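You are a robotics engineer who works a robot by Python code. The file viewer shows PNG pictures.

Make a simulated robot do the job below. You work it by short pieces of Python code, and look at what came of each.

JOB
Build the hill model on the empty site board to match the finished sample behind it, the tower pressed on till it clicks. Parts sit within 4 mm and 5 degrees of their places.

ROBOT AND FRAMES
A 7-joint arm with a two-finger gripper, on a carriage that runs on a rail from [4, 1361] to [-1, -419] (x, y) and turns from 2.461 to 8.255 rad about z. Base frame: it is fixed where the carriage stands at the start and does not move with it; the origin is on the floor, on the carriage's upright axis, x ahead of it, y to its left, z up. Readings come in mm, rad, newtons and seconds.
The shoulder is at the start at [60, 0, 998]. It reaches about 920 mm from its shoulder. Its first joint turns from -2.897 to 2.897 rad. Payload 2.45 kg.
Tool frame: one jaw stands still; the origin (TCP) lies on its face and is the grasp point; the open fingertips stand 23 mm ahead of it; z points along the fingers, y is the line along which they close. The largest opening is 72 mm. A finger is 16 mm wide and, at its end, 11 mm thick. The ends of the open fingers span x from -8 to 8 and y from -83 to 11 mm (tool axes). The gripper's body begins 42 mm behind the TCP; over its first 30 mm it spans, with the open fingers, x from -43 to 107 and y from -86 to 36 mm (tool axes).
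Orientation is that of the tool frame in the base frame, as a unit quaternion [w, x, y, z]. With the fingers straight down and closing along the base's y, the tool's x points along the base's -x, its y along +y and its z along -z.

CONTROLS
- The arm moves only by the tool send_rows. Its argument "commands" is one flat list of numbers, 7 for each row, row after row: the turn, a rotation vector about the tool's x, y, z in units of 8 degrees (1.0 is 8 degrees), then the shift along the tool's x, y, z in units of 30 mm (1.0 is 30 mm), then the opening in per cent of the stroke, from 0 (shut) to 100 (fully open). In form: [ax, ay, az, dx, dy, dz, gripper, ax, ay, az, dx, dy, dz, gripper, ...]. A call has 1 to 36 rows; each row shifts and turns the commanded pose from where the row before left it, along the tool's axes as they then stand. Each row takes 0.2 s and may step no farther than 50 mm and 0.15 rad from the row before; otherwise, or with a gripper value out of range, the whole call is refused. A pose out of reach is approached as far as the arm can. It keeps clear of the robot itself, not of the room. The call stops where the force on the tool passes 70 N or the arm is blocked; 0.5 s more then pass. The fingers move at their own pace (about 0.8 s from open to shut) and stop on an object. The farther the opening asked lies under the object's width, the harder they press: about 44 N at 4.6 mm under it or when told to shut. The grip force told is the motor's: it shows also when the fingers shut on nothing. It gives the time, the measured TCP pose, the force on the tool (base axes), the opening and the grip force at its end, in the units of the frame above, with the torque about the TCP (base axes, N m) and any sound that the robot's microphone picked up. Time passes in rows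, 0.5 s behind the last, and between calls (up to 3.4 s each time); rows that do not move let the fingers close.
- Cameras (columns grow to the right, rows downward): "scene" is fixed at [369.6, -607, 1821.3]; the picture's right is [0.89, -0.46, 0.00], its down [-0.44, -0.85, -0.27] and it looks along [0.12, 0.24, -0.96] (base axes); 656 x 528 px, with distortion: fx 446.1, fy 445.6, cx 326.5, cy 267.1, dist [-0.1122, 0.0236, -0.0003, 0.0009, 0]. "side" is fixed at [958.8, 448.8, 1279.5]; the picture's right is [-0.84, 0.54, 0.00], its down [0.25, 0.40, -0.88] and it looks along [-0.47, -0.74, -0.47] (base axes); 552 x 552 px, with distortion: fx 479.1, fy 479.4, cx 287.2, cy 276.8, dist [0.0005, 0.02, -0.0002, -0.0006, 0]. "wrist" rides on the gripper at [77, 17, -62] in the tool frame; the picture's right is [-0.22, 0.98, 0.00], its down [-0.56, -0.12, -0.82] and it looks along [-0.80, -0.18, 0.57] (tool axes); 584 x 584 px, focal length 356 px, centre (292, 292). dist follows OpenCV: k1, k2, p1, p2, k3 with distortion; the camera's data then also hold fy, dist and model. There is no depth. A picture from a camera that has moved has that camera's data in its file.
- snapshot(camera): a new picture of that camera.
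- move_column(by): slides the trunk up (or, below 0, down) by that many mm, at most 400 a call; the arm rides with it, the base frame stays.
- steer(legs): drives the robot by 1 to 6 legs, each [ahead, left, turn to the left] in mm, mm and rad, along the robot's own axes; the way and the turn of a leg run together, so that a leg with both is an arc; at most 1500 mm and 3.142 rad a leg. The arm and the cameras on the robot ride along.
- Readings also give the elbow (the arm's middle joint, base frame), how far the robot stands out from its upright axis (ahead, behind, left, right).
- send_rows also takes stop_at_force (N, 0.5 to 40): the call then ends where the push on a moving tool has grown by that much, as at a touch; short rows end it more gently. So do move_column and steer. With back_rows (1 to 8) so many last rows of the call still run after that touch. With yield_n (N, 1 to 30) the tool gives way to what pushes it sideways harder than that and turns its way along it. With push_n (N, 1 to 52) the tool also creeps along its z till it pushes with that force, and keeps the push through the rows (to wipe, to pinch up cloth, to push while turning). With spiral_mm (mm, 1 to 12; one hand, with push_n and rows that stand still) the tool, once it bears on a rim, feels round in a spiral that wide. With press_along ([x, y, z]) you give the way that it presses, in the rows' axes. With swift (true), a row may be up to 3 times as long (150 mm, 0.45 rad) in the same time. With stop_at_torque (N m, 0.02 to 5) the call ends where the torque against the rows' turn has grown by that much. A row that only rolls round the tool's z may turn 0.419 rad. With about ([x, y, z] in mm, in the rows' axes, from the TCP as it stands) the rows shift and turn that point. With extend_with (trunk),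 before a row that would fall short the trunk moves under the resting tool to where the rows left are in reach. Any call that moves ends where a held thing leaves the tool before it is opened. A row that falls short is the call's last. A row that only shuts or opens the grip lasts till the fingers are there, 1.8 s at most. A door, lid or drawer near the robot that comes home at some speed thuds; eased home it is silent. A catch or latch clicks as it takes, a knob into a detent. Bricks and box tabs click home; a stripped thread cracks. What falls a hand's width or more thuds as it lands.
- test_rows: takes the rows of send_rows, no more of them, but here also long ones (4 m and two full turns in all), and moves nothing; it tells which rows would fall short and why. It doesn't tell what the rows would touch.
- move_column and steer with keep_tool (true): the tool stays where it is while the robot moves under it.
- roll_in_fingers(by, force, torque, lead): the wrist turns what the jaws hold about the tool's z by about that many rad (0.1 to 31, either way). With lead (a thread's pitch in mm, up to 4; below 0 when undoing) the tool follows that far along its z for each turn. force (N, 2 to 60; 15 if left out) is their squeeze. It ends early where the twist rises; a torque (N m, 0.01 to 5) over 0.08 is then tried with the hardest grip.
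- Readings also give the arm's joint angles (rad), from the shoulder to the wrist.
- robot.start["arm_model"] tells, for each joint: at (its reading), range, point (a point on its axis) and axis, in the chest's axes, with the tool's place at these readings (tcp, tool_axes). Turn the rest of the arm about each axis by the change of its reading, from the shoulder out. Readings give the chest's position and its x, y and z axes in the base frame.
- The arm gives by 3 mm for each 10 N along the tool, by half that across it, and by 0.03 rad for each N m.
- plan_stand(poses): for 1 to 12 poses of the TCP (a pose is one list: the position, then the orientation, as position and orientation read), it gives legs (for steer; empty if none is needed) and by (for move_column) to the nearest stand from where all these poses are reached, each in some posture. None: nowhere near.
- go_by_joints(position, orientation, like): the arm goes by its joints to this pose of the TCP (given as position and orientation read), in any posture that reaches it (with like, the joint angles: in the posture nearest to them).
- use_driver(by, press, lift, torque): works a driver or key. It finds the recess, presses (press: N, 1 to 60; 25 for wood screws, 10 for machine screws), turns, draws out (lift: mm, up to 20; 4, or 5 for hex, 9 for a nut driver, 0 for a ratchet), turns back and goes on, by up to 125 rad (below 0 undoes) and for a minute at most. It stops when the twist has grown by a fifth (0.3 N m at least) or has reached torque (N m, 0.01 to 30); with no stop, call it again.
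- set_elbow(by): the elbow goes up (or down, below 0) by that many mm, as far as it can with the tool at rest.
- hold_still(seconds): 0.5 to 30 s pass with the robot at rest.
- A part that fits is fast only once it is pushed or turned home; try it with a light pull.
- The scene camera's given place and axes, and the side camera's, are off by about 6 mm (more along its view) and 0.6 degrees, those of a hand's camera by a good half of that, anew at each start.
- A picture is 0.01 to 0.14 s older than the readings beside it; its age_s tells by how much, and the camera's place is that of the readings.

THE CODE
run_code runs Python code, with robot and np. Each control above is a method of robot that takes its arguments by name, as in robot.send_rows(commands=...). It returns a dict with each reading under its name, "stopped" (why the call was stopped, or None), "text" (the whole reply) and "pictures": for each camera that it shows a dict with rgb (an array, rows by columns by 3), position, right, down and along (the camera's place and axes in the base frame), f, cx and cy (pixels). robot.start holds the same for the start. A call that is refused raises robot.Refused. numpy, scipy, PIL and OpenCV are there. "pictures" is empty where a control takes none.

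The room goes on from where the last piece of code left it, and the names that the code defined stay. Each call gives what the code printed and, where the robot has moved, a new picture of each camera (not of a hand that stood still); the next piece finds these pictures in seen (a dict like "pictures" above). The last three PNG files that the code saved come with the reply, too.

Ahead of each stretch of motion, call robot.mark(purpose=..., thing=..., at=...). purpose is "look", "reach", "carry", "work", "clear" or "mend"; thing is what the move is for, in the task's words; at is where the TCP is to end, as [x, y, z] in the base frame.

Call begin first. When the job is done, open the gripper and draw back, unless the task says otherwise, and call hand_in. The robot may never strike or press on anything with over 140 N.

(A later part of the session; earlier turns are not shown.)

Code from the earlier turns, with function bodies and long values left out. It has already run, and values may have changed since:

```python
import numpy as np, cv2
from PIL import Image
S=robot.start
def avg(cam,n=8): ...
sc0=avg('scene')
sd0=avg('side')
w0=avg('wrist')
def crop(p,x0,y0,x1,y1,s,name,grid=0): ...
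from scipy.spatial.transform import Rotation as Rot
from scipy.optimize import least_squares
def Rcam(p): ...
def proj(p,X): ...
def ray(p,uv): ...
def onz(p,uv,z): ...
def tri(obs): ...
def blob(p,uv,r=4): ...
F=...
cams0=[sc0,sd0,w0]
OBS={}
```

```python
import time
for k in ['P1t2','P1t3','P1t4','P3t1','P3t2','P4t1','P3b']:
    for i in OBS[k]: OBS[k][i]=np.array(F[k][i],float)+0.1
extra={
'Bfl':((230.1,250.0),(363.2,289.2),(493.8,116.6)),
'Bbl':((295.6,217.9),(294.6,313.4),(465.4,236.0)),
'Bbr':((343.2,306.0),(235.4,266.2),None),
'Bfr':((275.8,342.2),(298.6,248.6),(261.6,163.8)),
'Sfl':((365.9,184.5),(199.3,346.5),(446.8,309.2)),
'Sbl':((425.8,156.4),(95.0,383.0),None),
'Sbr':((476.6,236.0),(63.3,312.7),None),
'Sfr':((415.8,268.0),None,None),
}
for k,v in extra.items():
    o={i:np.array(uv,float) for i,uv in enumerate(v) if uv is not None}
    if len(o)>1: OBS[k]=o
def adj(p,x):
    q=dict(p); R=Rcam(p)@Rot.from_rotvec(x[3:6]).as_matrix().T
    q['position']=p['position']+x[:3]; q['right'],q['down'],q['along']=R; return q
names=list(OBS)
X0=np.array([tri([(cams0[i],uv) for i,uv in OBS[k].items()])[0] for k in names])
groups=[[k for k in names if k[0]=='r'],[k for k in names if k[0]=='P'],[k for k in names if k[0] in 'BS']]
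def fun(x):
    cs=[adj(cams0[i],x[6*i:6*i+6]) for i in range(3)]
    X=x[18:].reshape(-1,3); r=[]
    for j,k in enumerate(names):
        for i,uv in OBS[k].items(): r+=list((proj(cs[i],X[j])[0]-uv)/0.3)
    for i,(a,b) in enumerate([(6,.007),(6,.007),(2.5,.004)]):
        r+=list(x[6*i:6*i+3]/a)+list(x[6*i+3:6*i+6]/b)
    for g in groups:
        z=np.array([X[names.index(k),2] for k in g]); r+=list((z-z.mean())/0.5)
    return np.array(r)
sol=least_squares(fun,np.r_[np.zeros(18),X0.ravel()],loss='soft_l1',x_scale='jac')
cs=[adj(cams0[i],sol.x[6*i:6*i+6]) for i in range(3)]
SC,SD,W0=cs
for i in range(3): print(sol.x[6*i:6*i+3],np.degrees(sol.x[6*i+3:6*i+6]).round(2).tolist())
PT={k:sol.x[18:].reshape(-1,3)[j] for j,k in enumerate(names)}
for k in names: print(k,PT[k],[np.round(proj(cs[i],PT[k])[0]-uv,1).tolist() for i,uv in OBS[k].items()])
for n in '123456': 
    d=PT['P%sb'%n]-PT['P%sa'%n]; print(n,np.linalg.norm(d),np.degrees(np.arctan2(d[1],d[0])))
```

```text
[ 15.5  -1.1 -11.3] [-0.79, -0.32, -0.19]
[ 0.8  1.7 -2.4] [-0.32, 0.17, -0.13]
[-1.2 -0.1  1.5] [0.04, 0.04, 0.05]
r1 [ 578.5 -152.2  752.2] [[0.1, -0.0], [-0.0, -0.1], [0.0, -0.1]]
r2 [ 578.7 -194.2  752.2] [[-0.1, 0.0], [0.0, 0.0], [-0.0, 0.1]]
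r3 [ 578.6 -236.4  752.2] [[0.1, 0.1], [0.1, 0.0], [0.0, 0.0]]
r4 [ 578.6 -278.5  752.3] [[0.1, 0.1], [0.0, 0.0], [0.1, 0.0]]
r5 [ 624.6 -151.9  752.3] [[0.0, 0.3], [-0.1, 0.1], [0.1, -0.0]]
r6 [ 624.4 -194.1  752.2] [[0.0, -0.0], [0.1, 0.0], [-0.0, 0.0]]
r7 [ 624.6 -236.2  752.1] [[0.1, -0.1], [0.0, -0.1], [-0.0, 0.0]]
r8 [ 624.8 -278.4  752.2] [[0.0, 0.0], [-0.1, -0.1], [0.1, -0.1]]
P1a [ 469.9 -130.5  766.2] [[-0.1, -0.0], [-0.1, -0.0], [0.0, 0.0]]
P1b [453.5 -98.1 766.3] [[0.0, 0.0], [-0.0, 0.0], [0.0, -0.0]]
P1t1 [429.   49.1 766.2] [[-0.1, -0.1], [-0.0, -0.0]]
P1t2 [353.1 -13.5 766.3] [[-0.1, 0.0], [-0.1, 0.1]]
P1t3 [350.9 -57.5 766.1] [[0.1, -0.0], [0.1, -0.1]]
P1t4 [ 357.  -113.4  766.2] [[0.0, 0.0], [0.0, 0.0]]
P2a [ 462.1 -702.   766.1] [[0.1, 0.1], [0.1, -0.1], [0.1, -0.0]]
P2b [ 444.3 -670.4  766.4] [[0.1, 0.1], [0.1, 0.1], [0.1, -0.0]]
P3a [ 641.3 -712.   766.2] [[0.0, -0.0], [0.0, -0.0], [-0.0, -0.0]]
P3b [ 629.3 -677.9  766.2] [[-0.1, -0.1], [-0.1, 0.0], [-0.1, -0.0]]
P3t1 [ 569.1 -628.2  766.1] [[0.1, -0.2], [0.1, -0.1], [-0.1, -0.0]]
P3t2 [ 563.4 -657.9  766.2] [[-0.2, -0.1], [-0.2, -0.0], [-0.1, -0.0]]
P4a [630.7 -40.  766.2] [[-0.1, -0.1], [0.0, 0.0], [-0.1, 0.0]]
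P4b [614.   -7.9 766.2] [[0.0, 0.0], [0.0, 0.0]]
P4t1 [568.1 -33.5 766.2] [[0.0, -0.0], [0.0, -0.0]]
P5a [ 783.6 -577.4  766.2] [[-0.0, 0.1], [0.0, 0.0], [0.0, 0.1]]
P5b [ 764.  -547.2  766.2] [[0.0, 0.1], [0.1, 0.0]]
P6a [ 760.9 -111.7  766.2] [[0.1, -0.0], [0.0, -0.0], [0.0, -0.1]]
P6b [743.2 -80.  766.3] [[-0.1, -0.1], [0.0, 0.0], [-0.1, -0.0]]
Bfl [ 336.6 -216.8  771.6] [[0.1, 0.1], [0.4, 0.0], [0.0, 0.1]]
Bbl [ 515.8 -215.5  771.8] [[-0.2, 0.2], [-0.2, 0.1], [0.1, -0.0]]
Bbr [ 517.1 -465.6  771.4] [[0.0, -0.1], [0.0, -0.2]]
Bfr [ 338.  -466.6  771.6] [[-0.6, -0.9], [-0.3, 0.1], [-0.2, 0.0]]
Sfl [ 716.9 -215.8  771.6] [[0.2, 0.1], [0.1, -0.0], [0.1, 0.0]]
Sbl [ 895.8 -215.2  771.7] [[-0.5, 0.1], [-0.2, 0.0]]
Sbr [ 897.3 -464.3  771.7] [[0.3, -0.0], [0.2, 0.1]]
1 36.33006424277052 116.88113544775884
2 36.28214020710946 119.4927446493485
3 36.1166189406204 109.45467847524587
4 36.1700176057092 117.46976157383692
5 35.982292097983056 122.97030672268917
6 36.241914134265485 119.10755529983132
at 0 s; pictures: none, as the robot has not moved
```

```python
def ortho(p,z,xr,yr,s,grid=20,name=None):
    # picture: right = -y, up = +x
    ys=np.arange(yr[1],yr[0],-1/s); xs=np.arange(xr[1],xr[0],-1/s)
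    YY,XX=np.meshgrid(ys,xs)
    uv=proj(p,np.c_[XX.ravel(),YY.ravel(),np.full(XX.size,z)]).astype(np.float32).reshape(*XX.shape,2)
    im=cv2.remap(p['rgb'],uv[...,0],uv[...,1],cv2.INTER_CUBIC)
    if grid:
        im=im.copy()
        for x in range(int(np.ceil(xr[0]/grid))*grid,int(xr[1]),grid):
            Y=int(round((xr[1]-x)*s)); cv2.line(im,(0,Y),(8,Y),(255,255,0),1); cv2.putText(im,str(x),(10,Y+4),0,0.4,(255,255,0),1)
        for y in range(int(np.ceil(yr[0]/grid))*grid,int(yr[1]),grid):
            X=int(round((yr[1]-y)*s)); cv2.line(im,(X,0),(X,8),(255,255,0),1); cv2.putText(im,str(y),(X-14,20),0,0.4,(255,255,0),1)
    if name: Image.fromarray(im).save(name)
    return im
ortho(SC,766.2,(290,950),(-800,120),1.5,50,'a.png')
ortho(SD,766.2,(320,820),(-220,100),3,20,'b.png')
for n,o in {'tab1':[(SD,(294.6,326.5)),(SC,(295.5,223))],
 'pegA_top':[(SD,(265.0,240.2)),(SC,(313.0,289.0))],
 'pegA_bot':[(SD,(265.6,268.8)),(SC,(313.8,296.0))],
 'pegB_top':[(SD,(278.3,248.6)),(SC,(300.6,281.0)),(W0,(350.3,255))],
 'pegB_bot':[(SD,(278.6,273)),(SC,(301.5,286.2)),(W0,(346.3,221.5))],
 'treeL_bot':[(SD,(256.8,439.3)),(SC,(329,126.3)),(W0,(563.2,281.5))],
 'treeL_top':[(SD,(255.8,411.8)),(W0,(576,304.3))],
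 'tree2_bot':[(SD,(219.3,354.3)),(SC,(352.8,196.6)),(W0,(443.3,283.2))],
 'tree2_top':[(SD,(217.8,330.0)),(W0,(448.6,306.6))],
 }.items(): print(n,*tri(o))
```

```text
tab1 [ 514.2 -216.   740.4] [[0.2, -0.0], [0.2, 0.0]]
pegA_top [ 466.2 -411.5  845.4] [[-0.0, 0.0], [-0.0, -0.0]]
pegA_bot [ 466.1 -412.5  772.7] [[-0.1, 0.0], [-0.1, -0.0]]
pegB_top [ 450.6 -379.7  832.5] [[0.1, 0.2], [-0.1, 0.1], [-0.1, 0.4]]
pegB_bot [ 450.9 -378.7  772. ] [[0.1, 0.1], [0.1, 0.4], [0.5, 0.4]]
treeL_bot [722.3  -2.4 738. ] [[-0.1, 0.2], [0.1, 0.4], [0.6, 0.3]]
treeL_top [720.4  -4.4 788.9] [[0.3, 0.2], [-0.3, 0.2]]
tree2_bot [ 679.7 -218.   737.6] [[0.0, 0.1], [0.0, 0.3], [0.4, 0.2]]
tree2_top [ 677.5 -221.7  789.1] [[-0.2, -0.2], [0.2, -0.2]]
at 0 s; pictures: a.png, b.png
```

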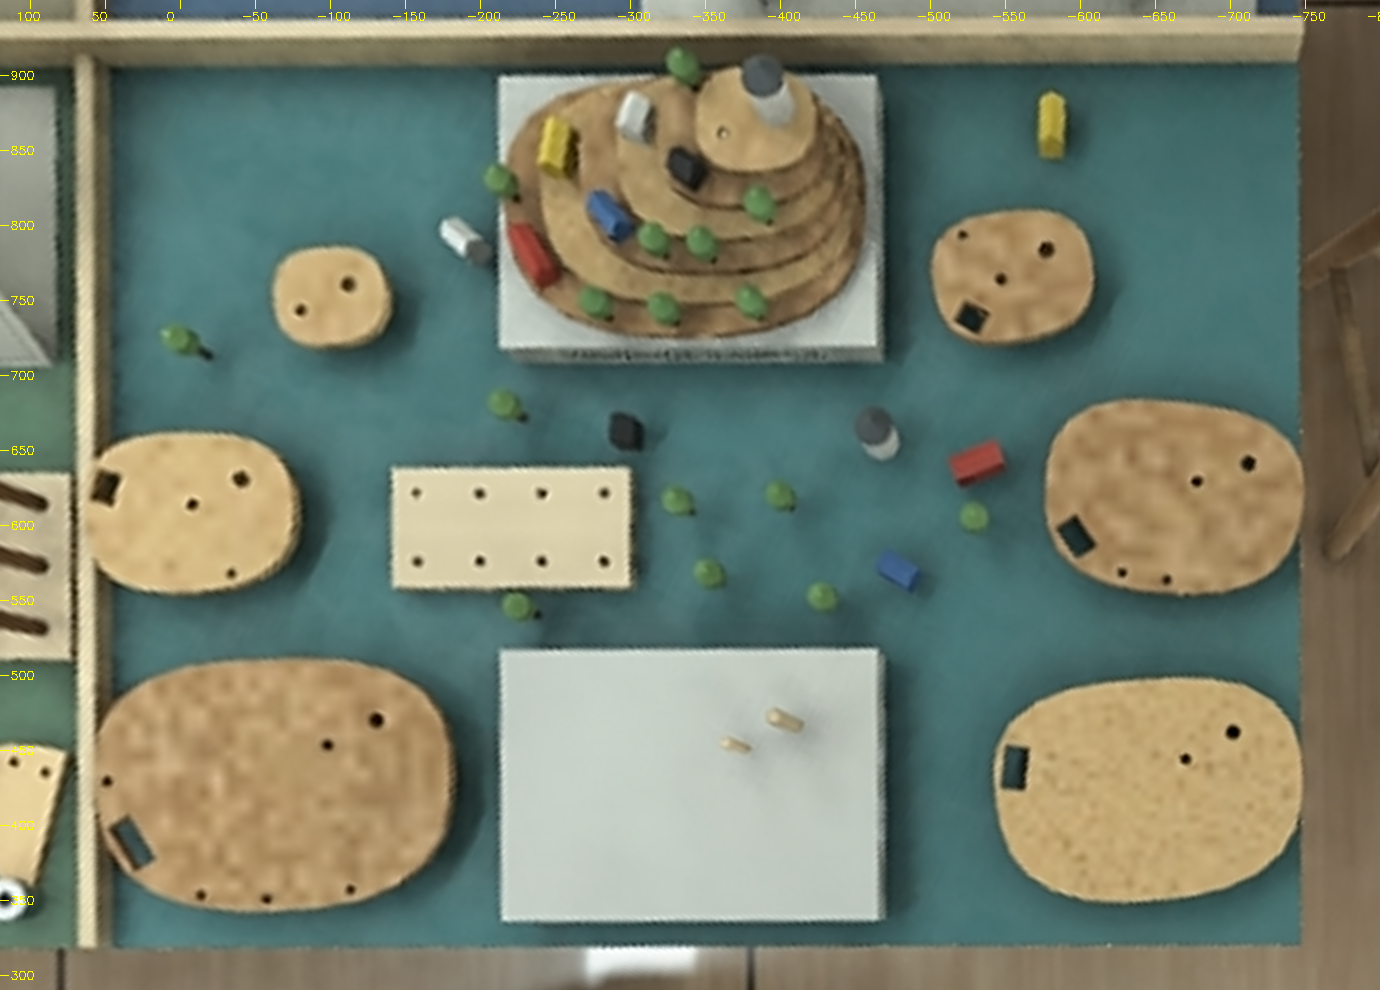

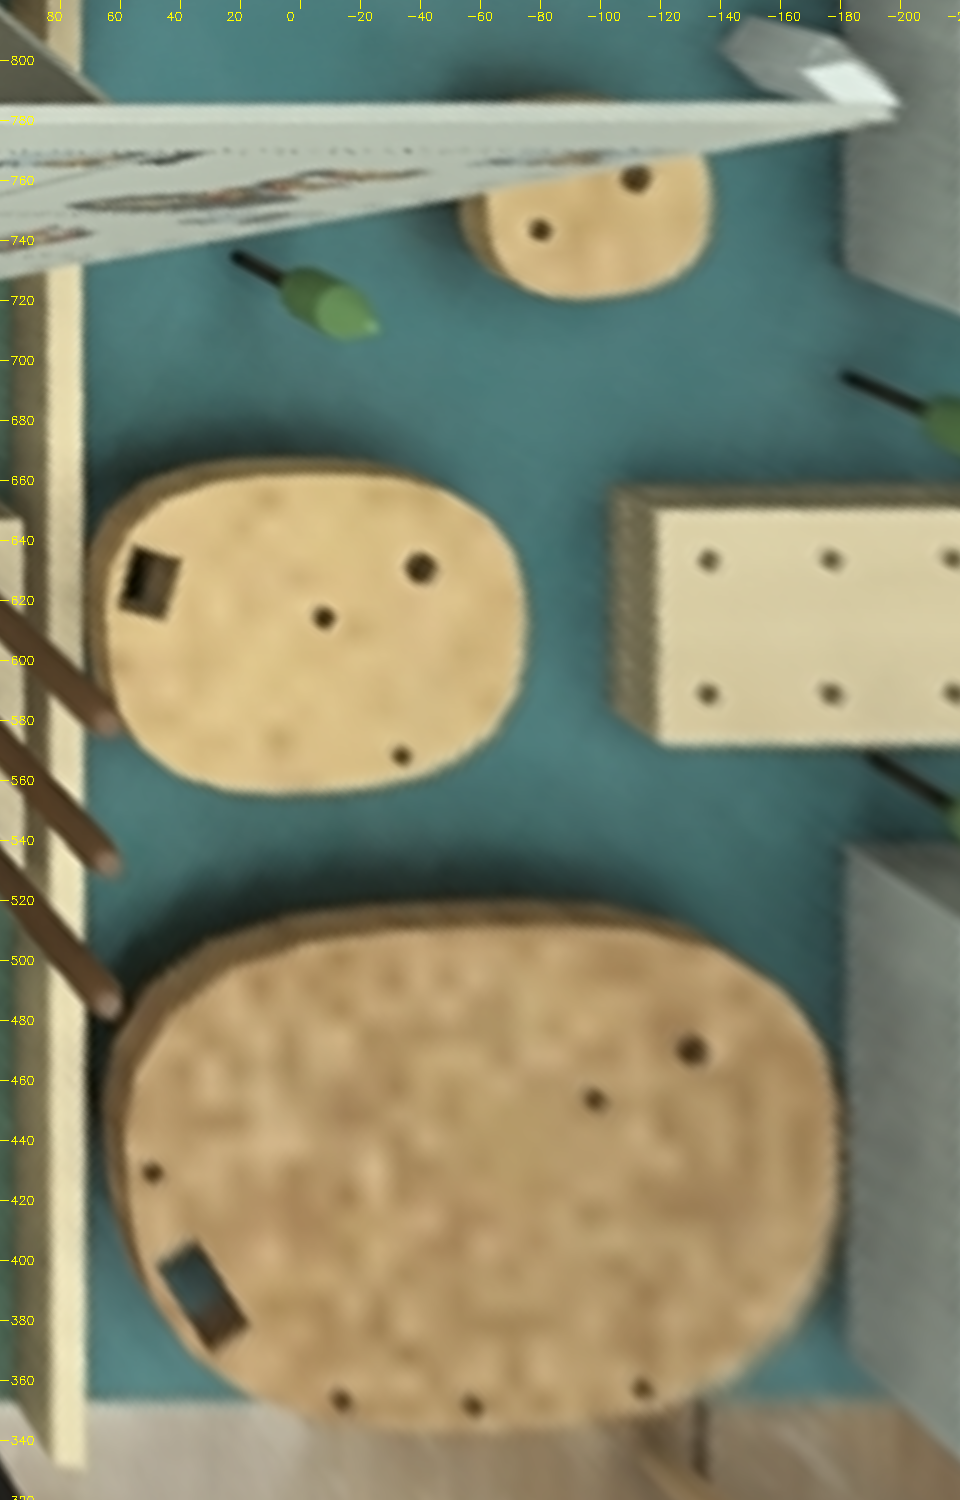

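```python
def q2R(q): return Rot.from_quat([q[1],q[2],q[3],q[0]]).as_matrix()
def R2q(R):
    x,y,z,w=Rot.from_matrix(R).as_quat(); return [float(w),float(x),float(y),float(z)]
Rt=q2R(S['orientation']); pt=np.array(S['position'])
MP=Rt.T@(w0['position']-pt); MR=Rcam(w0)@Rt
print(MP, MR.round(4).tolist())
wt=dict(w0); wt['position']=MP; wt['right'],wt['down'],wt['along']=MR
def draw(p,pts,x0,y0,x1,y1,s,name,lines=None,grid=20,cam=None):
    crop(p,x0,y0,x1,y1,s,name,grid); im=np.array(Image.open(name))
    cam=cam or p
    f=lambda X:((proj(cam,X)-[x0,y0]+.5)*s-.5)
    if len(pts):
        for u,v in f(pts): cv2.drawMarker(im,(int(round(u)),int(round(v))),(255,0,255),cv2.MARKER_CROSS,9,1)
    for L in lines or []:
        cv2.polylines(im,[np.round(f(L)*16).astype(np.int32)],False,(0,255,255),1,cv2.LINE_AA,4)
    Image.fromarray(im).save(name)
def box(x,y,z):
    c=lambda i,j,k:[x[i],y[j],z[k]]
    L=[[c(0,0,k),c(1,0,k),c(1,1,k),c(0,1,k),c(0,0,k)] for k in (0,1)]
    return L+[[c(i,j,0),c(i,j,1)] for i in (0,1) for j in (0,1)]
wb=dict(w0); wb['rgb']=(255*(w0['f32']/255)**0.6).astype(np.uint8)
draw(wb,[[0,0,0]],0,180,370,420,4,'a.png',box((-8,8),(0,11),(23,13))+box((-8,8),(-72,-83),(23,13)),cam=wt)
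ims=[ortho(SC,766.2,(c[0]-25,c[0]+25),(c[1]-25,c[1]+25),10,10) for c in [(388,32),(440,-556),(592,-598),(625,50),(738,-528)]]
ims.append(ortho(W0,766.2,(415,465),(-581,-531),10,10))
Image.fromarray(np.vstack([np.hstack(ims[:3]),np.hstack(ims[3:])])).save('b.png')
crop(sc0,130,0,400,180,5,'c.png',10)
```

```text
[ 76.   16.5 -63.9] [[-0.2181, 0.9759, -0.0005], [-0.5602, -0.1256, -0.8188], [-0.7991, -0.1782, 0.5741]]
at 0 s; pictures: a.png, b.png, c.png
```

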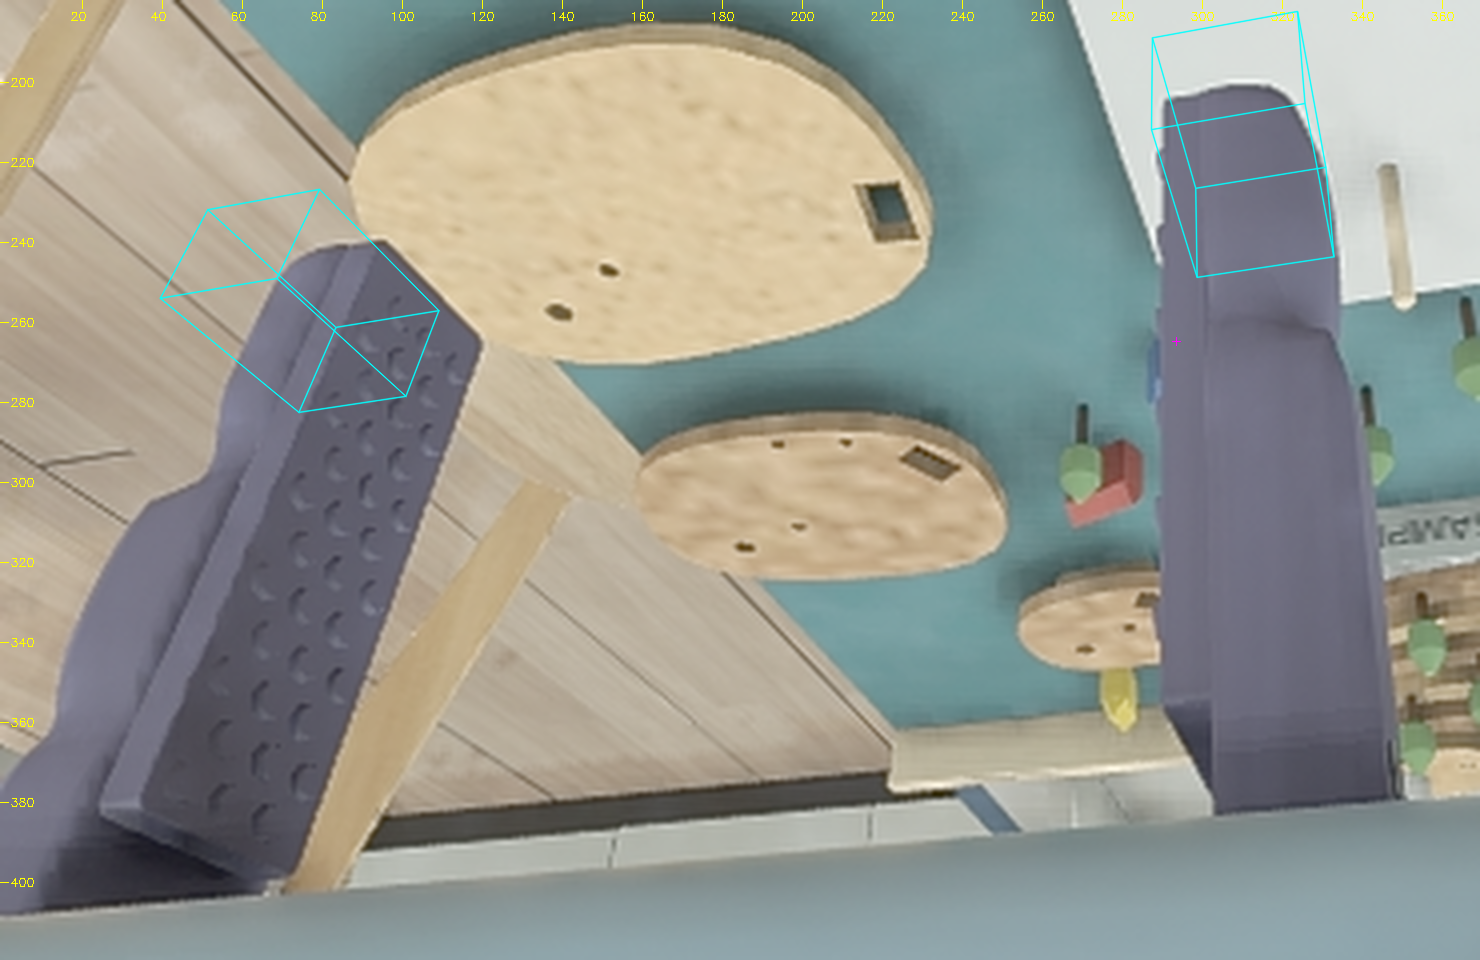

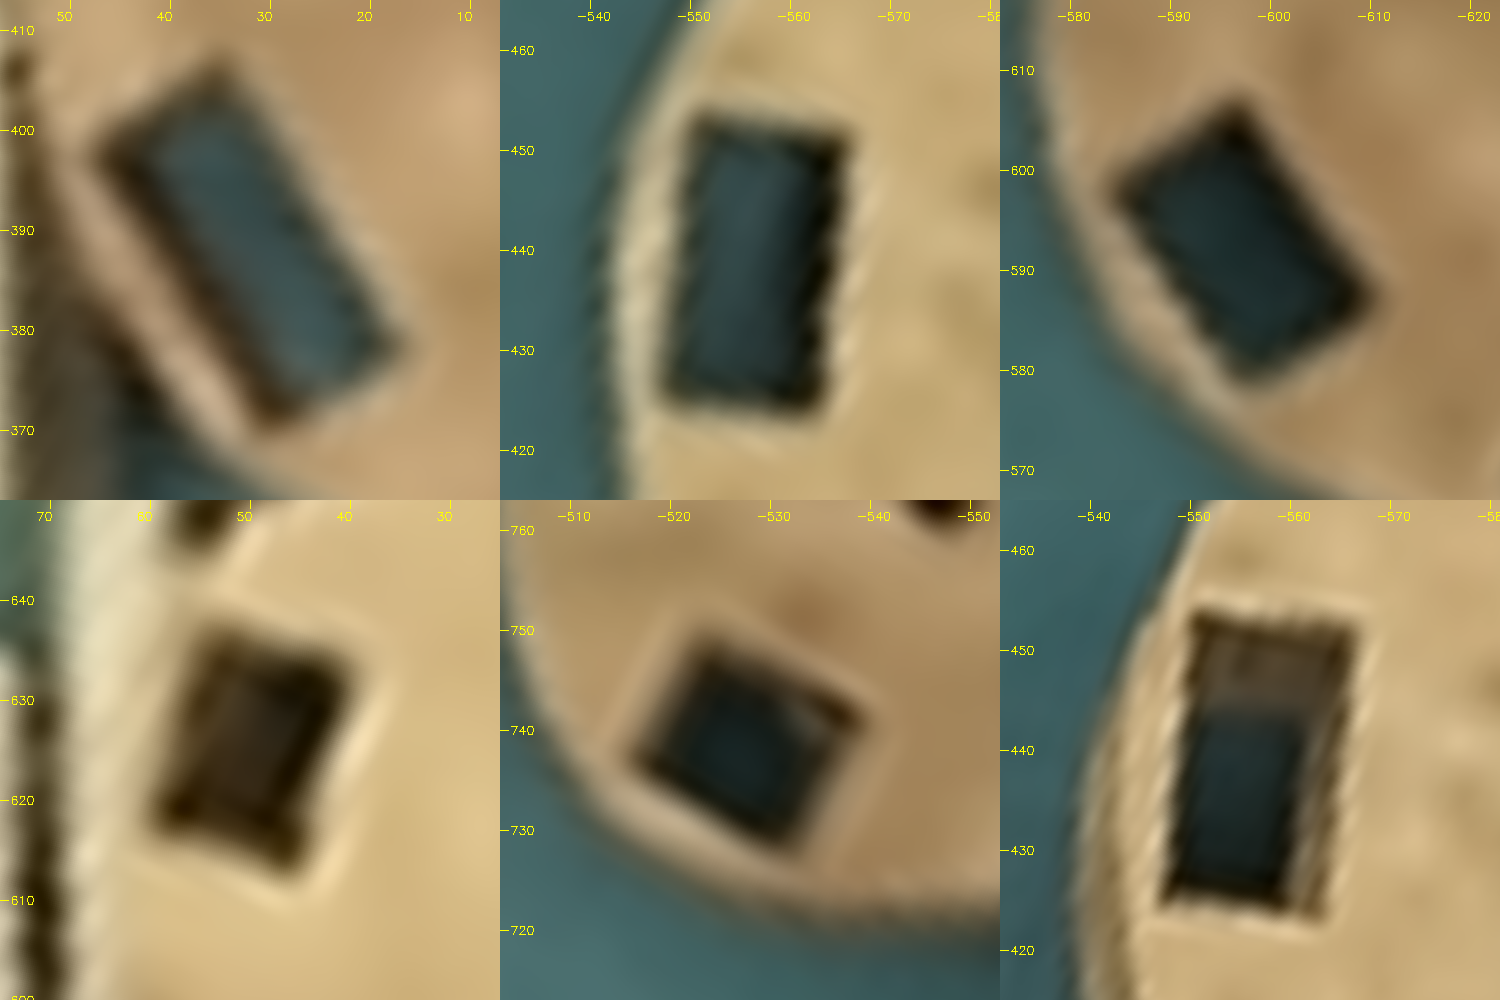

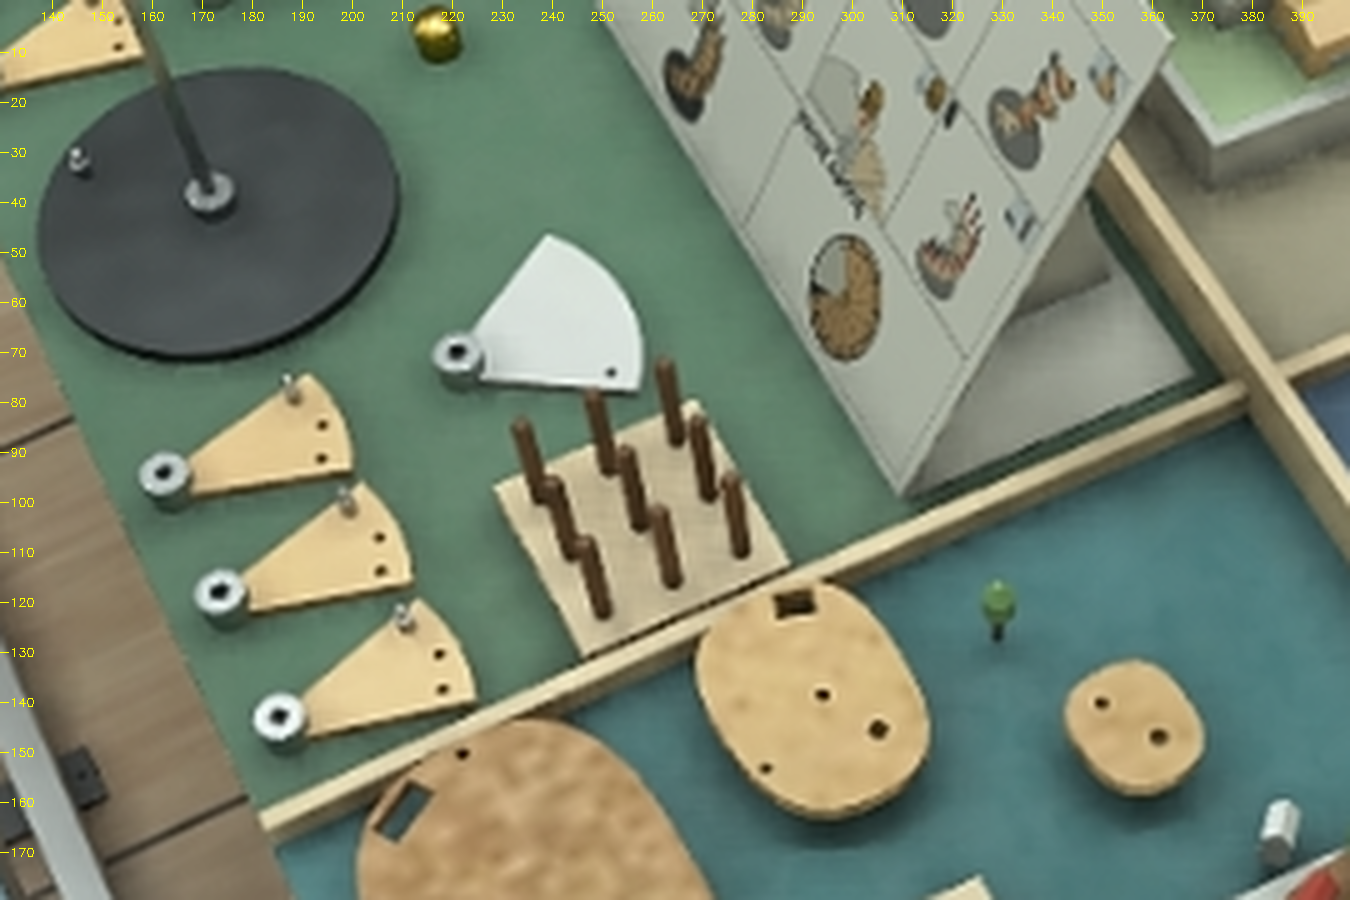

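```python
for n,o in {'card_top':[(SD,(168.5,367.5)),(SC,(363.5,7.5))],
 'post1':[(SD,(362.5,413)),(SC,(275.5,95))],
 'post2':[(SD,(386,401.5)),(SC,(261.2,101.6))],
 'post3':[(SD,(408.5,390)),(SC,(246.6,107.6))],
 }.items(): print(n,*tri(o))
print('card bottom',onz(SC,(310,98.5),742))
for z in (750,755,760):
    print(z,onz(SC,(181.5,163),z),onz(SC,(183,166),z),onz(SD,(480,363),z))
crop(sd0,400,330,500,420,10,'a.png',10)
crop(sd0,50,250,300,450,6,'b.png',10)
crop(sc0,295,150,510,330,6,'c.png',10)
```

```text
card_top [ 863.2  101.9 1001.3] [[0.6, 0.0], [0.2, -0.0]]
post1 [617.  101.9 819.1] [[0.1, -0.0], [0.1, 0.0]]
post2 [575.  101.7 818.1] [[-0.1, 0.0], [-0.1, -0.0]]
post3 [533.3 102.2 819.1] [[-0.3, 0.1], [-0.2, -0.1]]
card bottom [716.1 101.7 742. ]
750 [318.   75.7 750. ] [318.3  65.4 750. ] [311.9  67.1 750. ]
755 [318.3  72.4 755. ] [318.6  62.2 755. ] [318.   70.7 755. ]
760 [318.6  69.2 760. ] [318.9  59.  760. ] [324.2  74.4 760. ]
at 0 s; pictures: a.png, b.png, c.png
```

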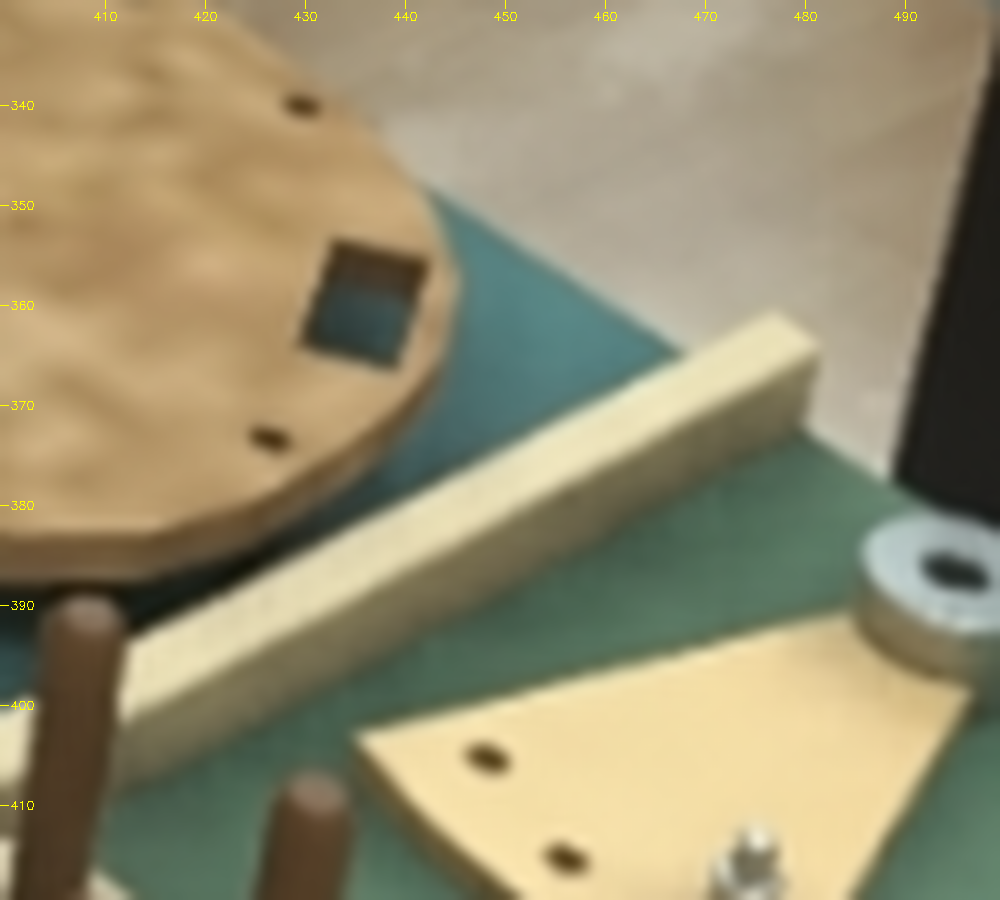

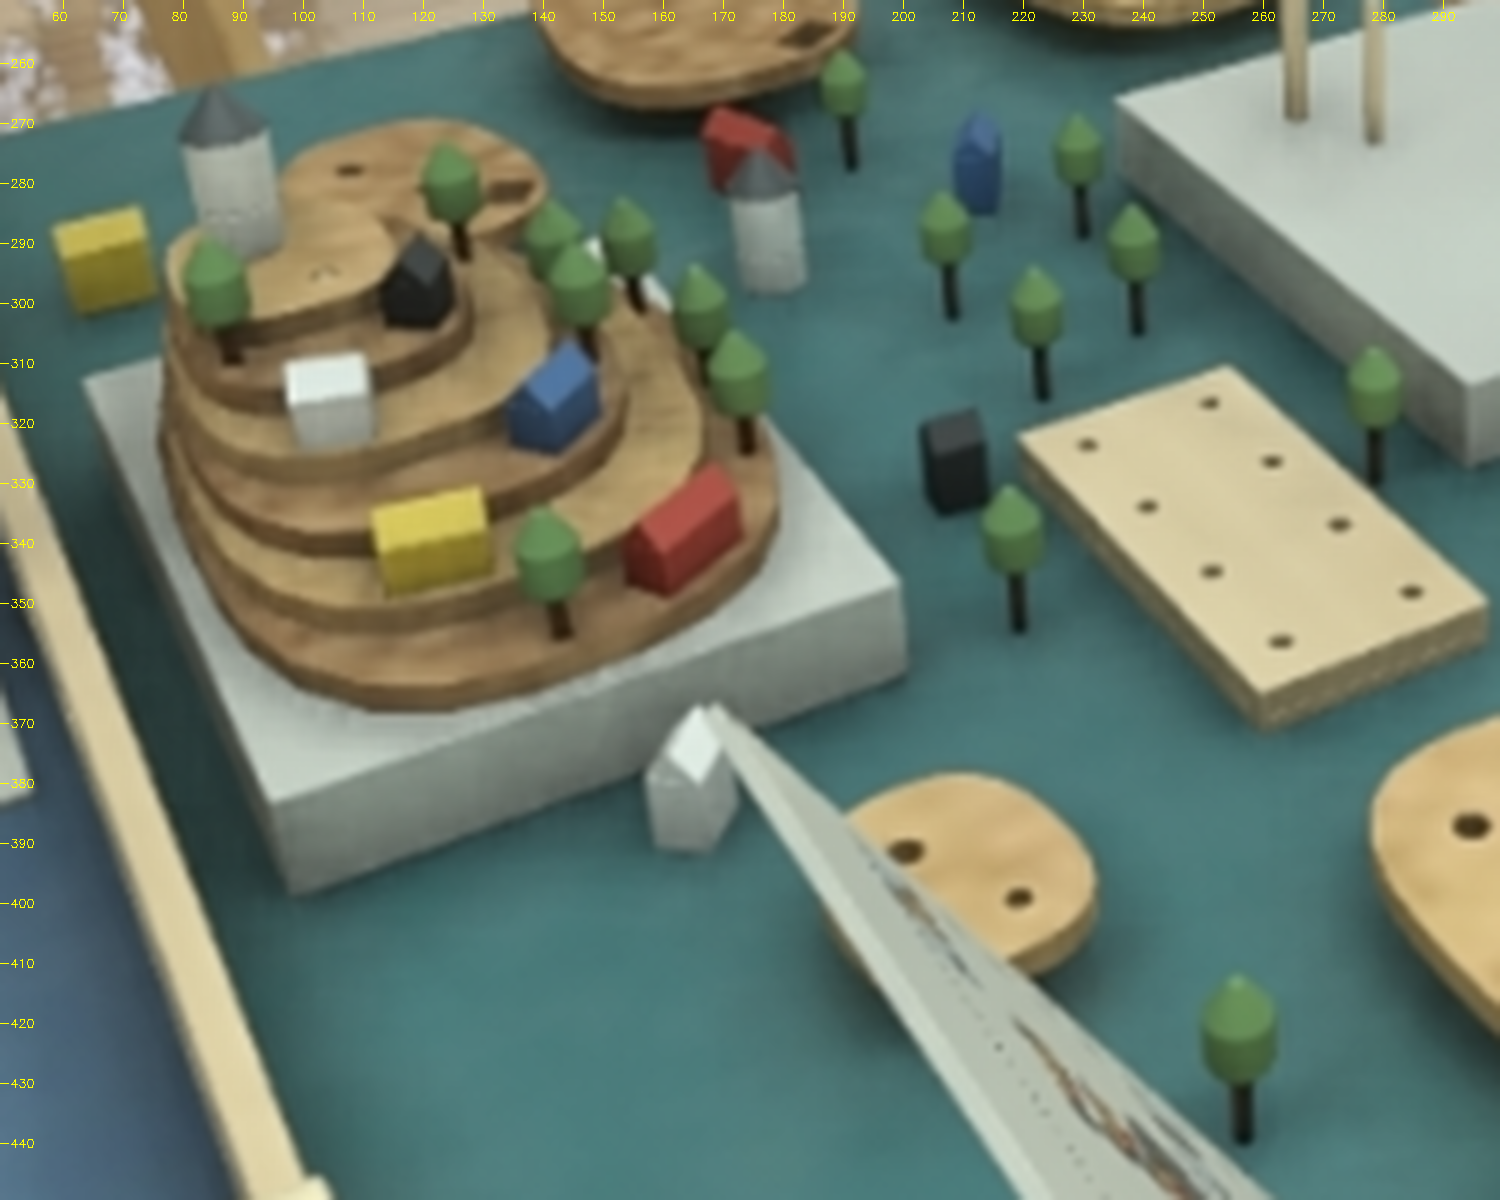

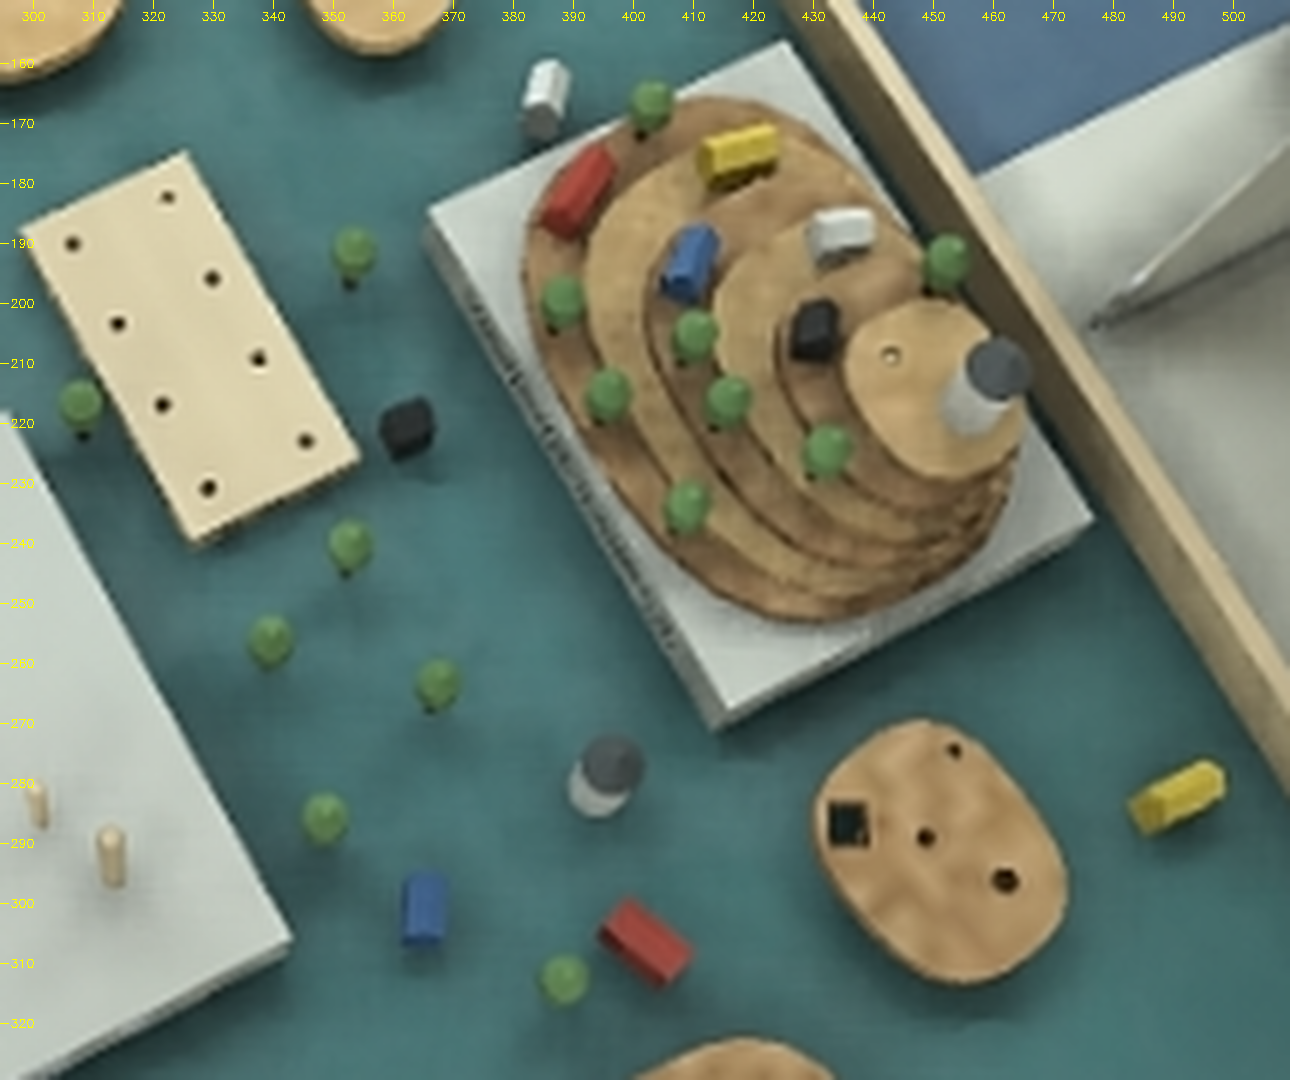

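```python
from scipy.spatial.transform import Slerp
def Rdown(yaw_deg):   # yaw 0: the start orientation (tool y along base +y)
    return Rot.from_euler('z',yaw_deg,degrees=True).as_matrix()@np.diag([-1.,1,-1])
class St: pass
st=St(); st.p=np.array(S['position'],float); st.R=q2R(S['orientation']); st.g=100.; st.last=S
def pct(w): return float(np.clip(w/72*100,0,100))
def plan(wps,v=42,w=0.125,blend=40,acc=14,vend=None,p0=None,R0=None,g0=None):
    """wps: list of (pos,R,grip%) ; returns list of poses, one a row, on a path with rounded corners"""
    P=[st.p if p0 is None else p0]; Rs=[st.R if R0 is None else R0]; G=[st.g if g0 is None else g0]
    for p,R,g in wps:
        P.append(np.array(p,float)); Rs.append(Rs[-1] if R is None else R); G.append(G[-1] if g is None else g)
    P=np.array(P); RR=Rot.from_matrix(np.array(Rs))
    L=np.array([max(np.linalg.norm(P[i+1]-P[i]),(RR[i].inv()*RR[i+1]).magnitude()*v/w,1e-3) for i in range(len(P)-1)])
    s=np.r_[0,np.cumsum(L)]; sl=Slerp(s,RR)
    lin=lambda t:np.array([np.interp(t,s,P[:,k]) for k in range(3)])
    def pos(t):
        for i in range(1,len(P)-1):
            b=min(blend,L[i-1]*.5,L[i]*.5)
            if abs(t-s[i])<b:
                u=(t-s[i]+b)/(2*b); return (1-u)**2*lin(s[i]-b)+2*u*(1-u)*P[i]+u*u*lin(s[i]+b)
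        return lin(t)
    T=s[-1]; n=1
    while True:
        k=np.arange(n); d=np.minimum(np.minimum((k+.7)*acc,(n-k-.3)*acc),v)
        if d.sum()>=T: break
        n+=1
    ts=np.minimum(np.cumsum(d)*T/d.sum(),T)
    return [(pos(t),sl([t])[0].as_matrix(),float(np.interp(t,s,G))) for t in ts]
def rows(poses,p0=None,R0=None):
    p=st.p if p0 is None else p0; R=st.R if R0 is None else R0; out=[]
    for q,Q,g in poses:
        a=Rot.from_matrix(R.T@Q).as_rotvec(); d=R.T@(q-p)
        out+=list(np.degrees(a)/8)+list(d/30)+[g]; p,R=q,Q
    return [float(x) for x in out]
def meas(r=None):
    r=r or st.last; return np.array(r['position'],float),q2R(r['orientation'])
def report(r):
    p,R=meas(r)
    print('t',r['time_s'],'pos',p,'err',(p-st.p).round(1),'rot err',np.degrees(Rot.from_matrix(R@st.R.T).as_rotvec()).round(2).tolist(),'w',r['width'],'gf',r['grasp_force'],'F',r['contact_force'],'T',r['torque'],'stopped',r['stopped'])
    for l in r['text'].split('\n'):
        if l.split(':')[0] not in ('time_s','position','orientation','contact_force','torque','width','grasp_force','joint angles','elbow','trunk travel left (down, up)','robot x, y, heading','stands out','chest position','chest axes'): print('   >',l)
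def run(poses,**kw):
    for i in range(0,len(poses),36):
        ch=poses[i:i+36]
        r=robot.send_rows(commands=rows(ch),**kw); st.last=r
        if r['stopped']:
            st.p,st.R=meas(r); st.g=ch[-1][2]; report(r); return r
        st.p,st.R,st.g=ch[-1][0].copy(),ch[-1][1].copy(),ch[-1][2]
    report(r); return r
def test(poses): print(robot.test_rows(commands=rows(poses[:36]))['text'])
# window of plate 1
W1=np.array([388.5,31.5]); yaw1=32.0
R1=Rdown(yaw1); print(R1)
g1=np.r_[W1+R1[:2,1]*(7.75+5+2.2),0]
ps=plan([((300,-215,1000),Rdown(12),pct(60)),(g1+[0,0,905],R1,pct(40))],blend=150)
print(len(ps)); test(ps)
```

```text
[[-0.8 -0.5  0. ]
 [-0.5  0.8  0. ]
 [ 0.   0.  -1. ]]
15
every row is in reach
at 0 s; pictures: scene, wrist, side
```

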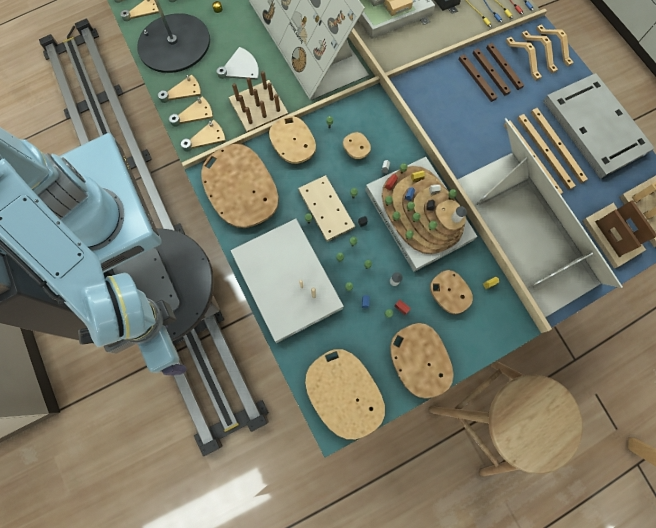

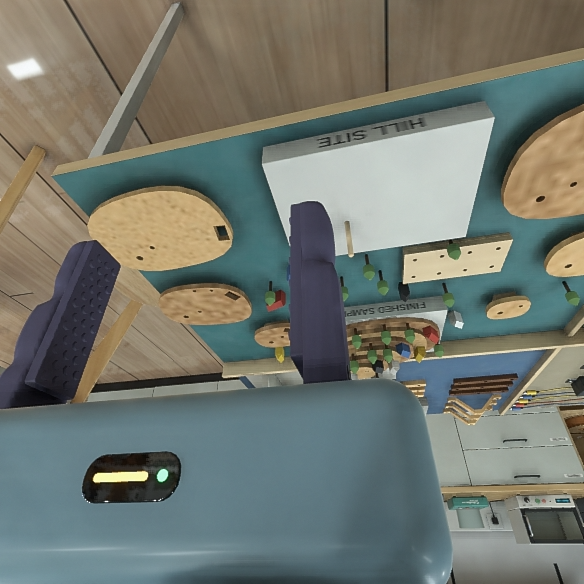

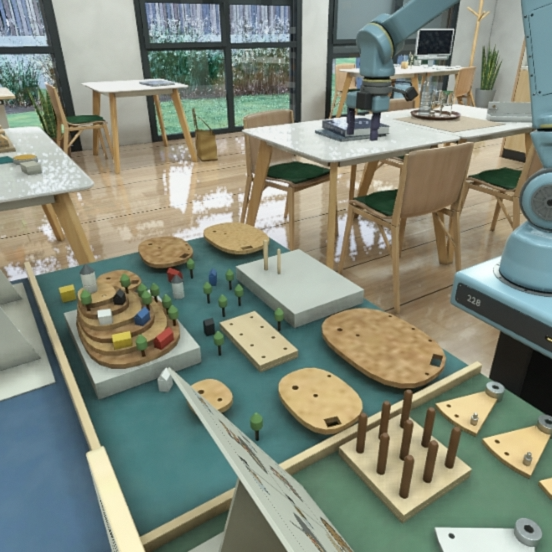

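```python
VIEWS=[]   # averaged wrist pictures with the tool pose
def grab(tag,n=4):
    p=avg('wrist',n); p['tp'],p['tR']=meas(); p['w']=st.last['width']; p['tag']=tag; VIEWS.append(p); return p
w0['tp'],w0['tR']=np.array(S['position'],float),q2R(S['orientation']); w0['w']=72.1; w0['tag']='start'; VIEWS.append(w0)
robot.mark(purpose='reach',thing='largest hill layer',at=[float(g1[0]),float(g1[1]),780.])
r=run(plan([((305,-205,985),Rdown(13),pct(50))]))
v1=grab('way1')
r=run(plan([(g1+[0,0,875],R1,pct(28))]))
v2=grab('way2')
print(r['joint angles'],r['chest position'])
for v in VIEWS: print(v['tR'].T@(v['position']-v['tp']),(Rcam(v)@v['tR']).round(4).tolist())
Image.fromarray(cv2.resize(v1['rgb'],None,fx=2,fy=2,interpolation=cv2.INTER_CUBIC)).save('a.png')
Image.fromarray(cv2.resize(v2['rgb'],None,fx=2,fy=2,interpolation=cv2.INTER_CUBIC)).save('b.png')
```

```text
t 2.2 pos [ 305.5 -203.3  984.7] err [ 0.5  1.7 -0.3] rot err [-0.15, 0.33, -0.26] w 49.8 gf 0.2 F [0.1, -0.5, 0.4] T [0.0, -0.02, -0.01] stopped None
   > joints allow a turn about the tool's z of: [4.189, -2.793]
t 4.6 pos [382.   46.  874.2] err [ 1.4  1.8 -0.8] rot err [-0.17, 0.19, -0.2] w 27.4 gf 0.1 F [-0.8, 0.7, 0.6] T [-0.02, -0.01, -0.03] stopped None
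   > joints allow a turn about the tool's z of: [6.109, -3.491]
[0.066, 0.419, 0.246, 2.443, -0.426, 0.36, -0.166] [-0.7, 0.4, 997.9]
[ 76.   16.5 -63.9] [[-0.2181, 0.9759, -0.0005], [-0.5602, -0.1256, -0.8188], [-0.7991, -0.1782, 0.5741]]
[ 76.2  14.5 -63.4] [[-0.22, 0.9755, -0.0009], [-0.5577, -0.1265, -0.8203], [-0.8003, -0.18, 0.5719]]
[ 76.9  14.7 -63.9] [[-0.2199, 0.9755, -0.0012], [-0.5603, -0.1273, -0.8185], [-0.7986, -0.1793, 0.5745]]
at 5 s; pictures: scene, wrist, side, a.png, b.png
```

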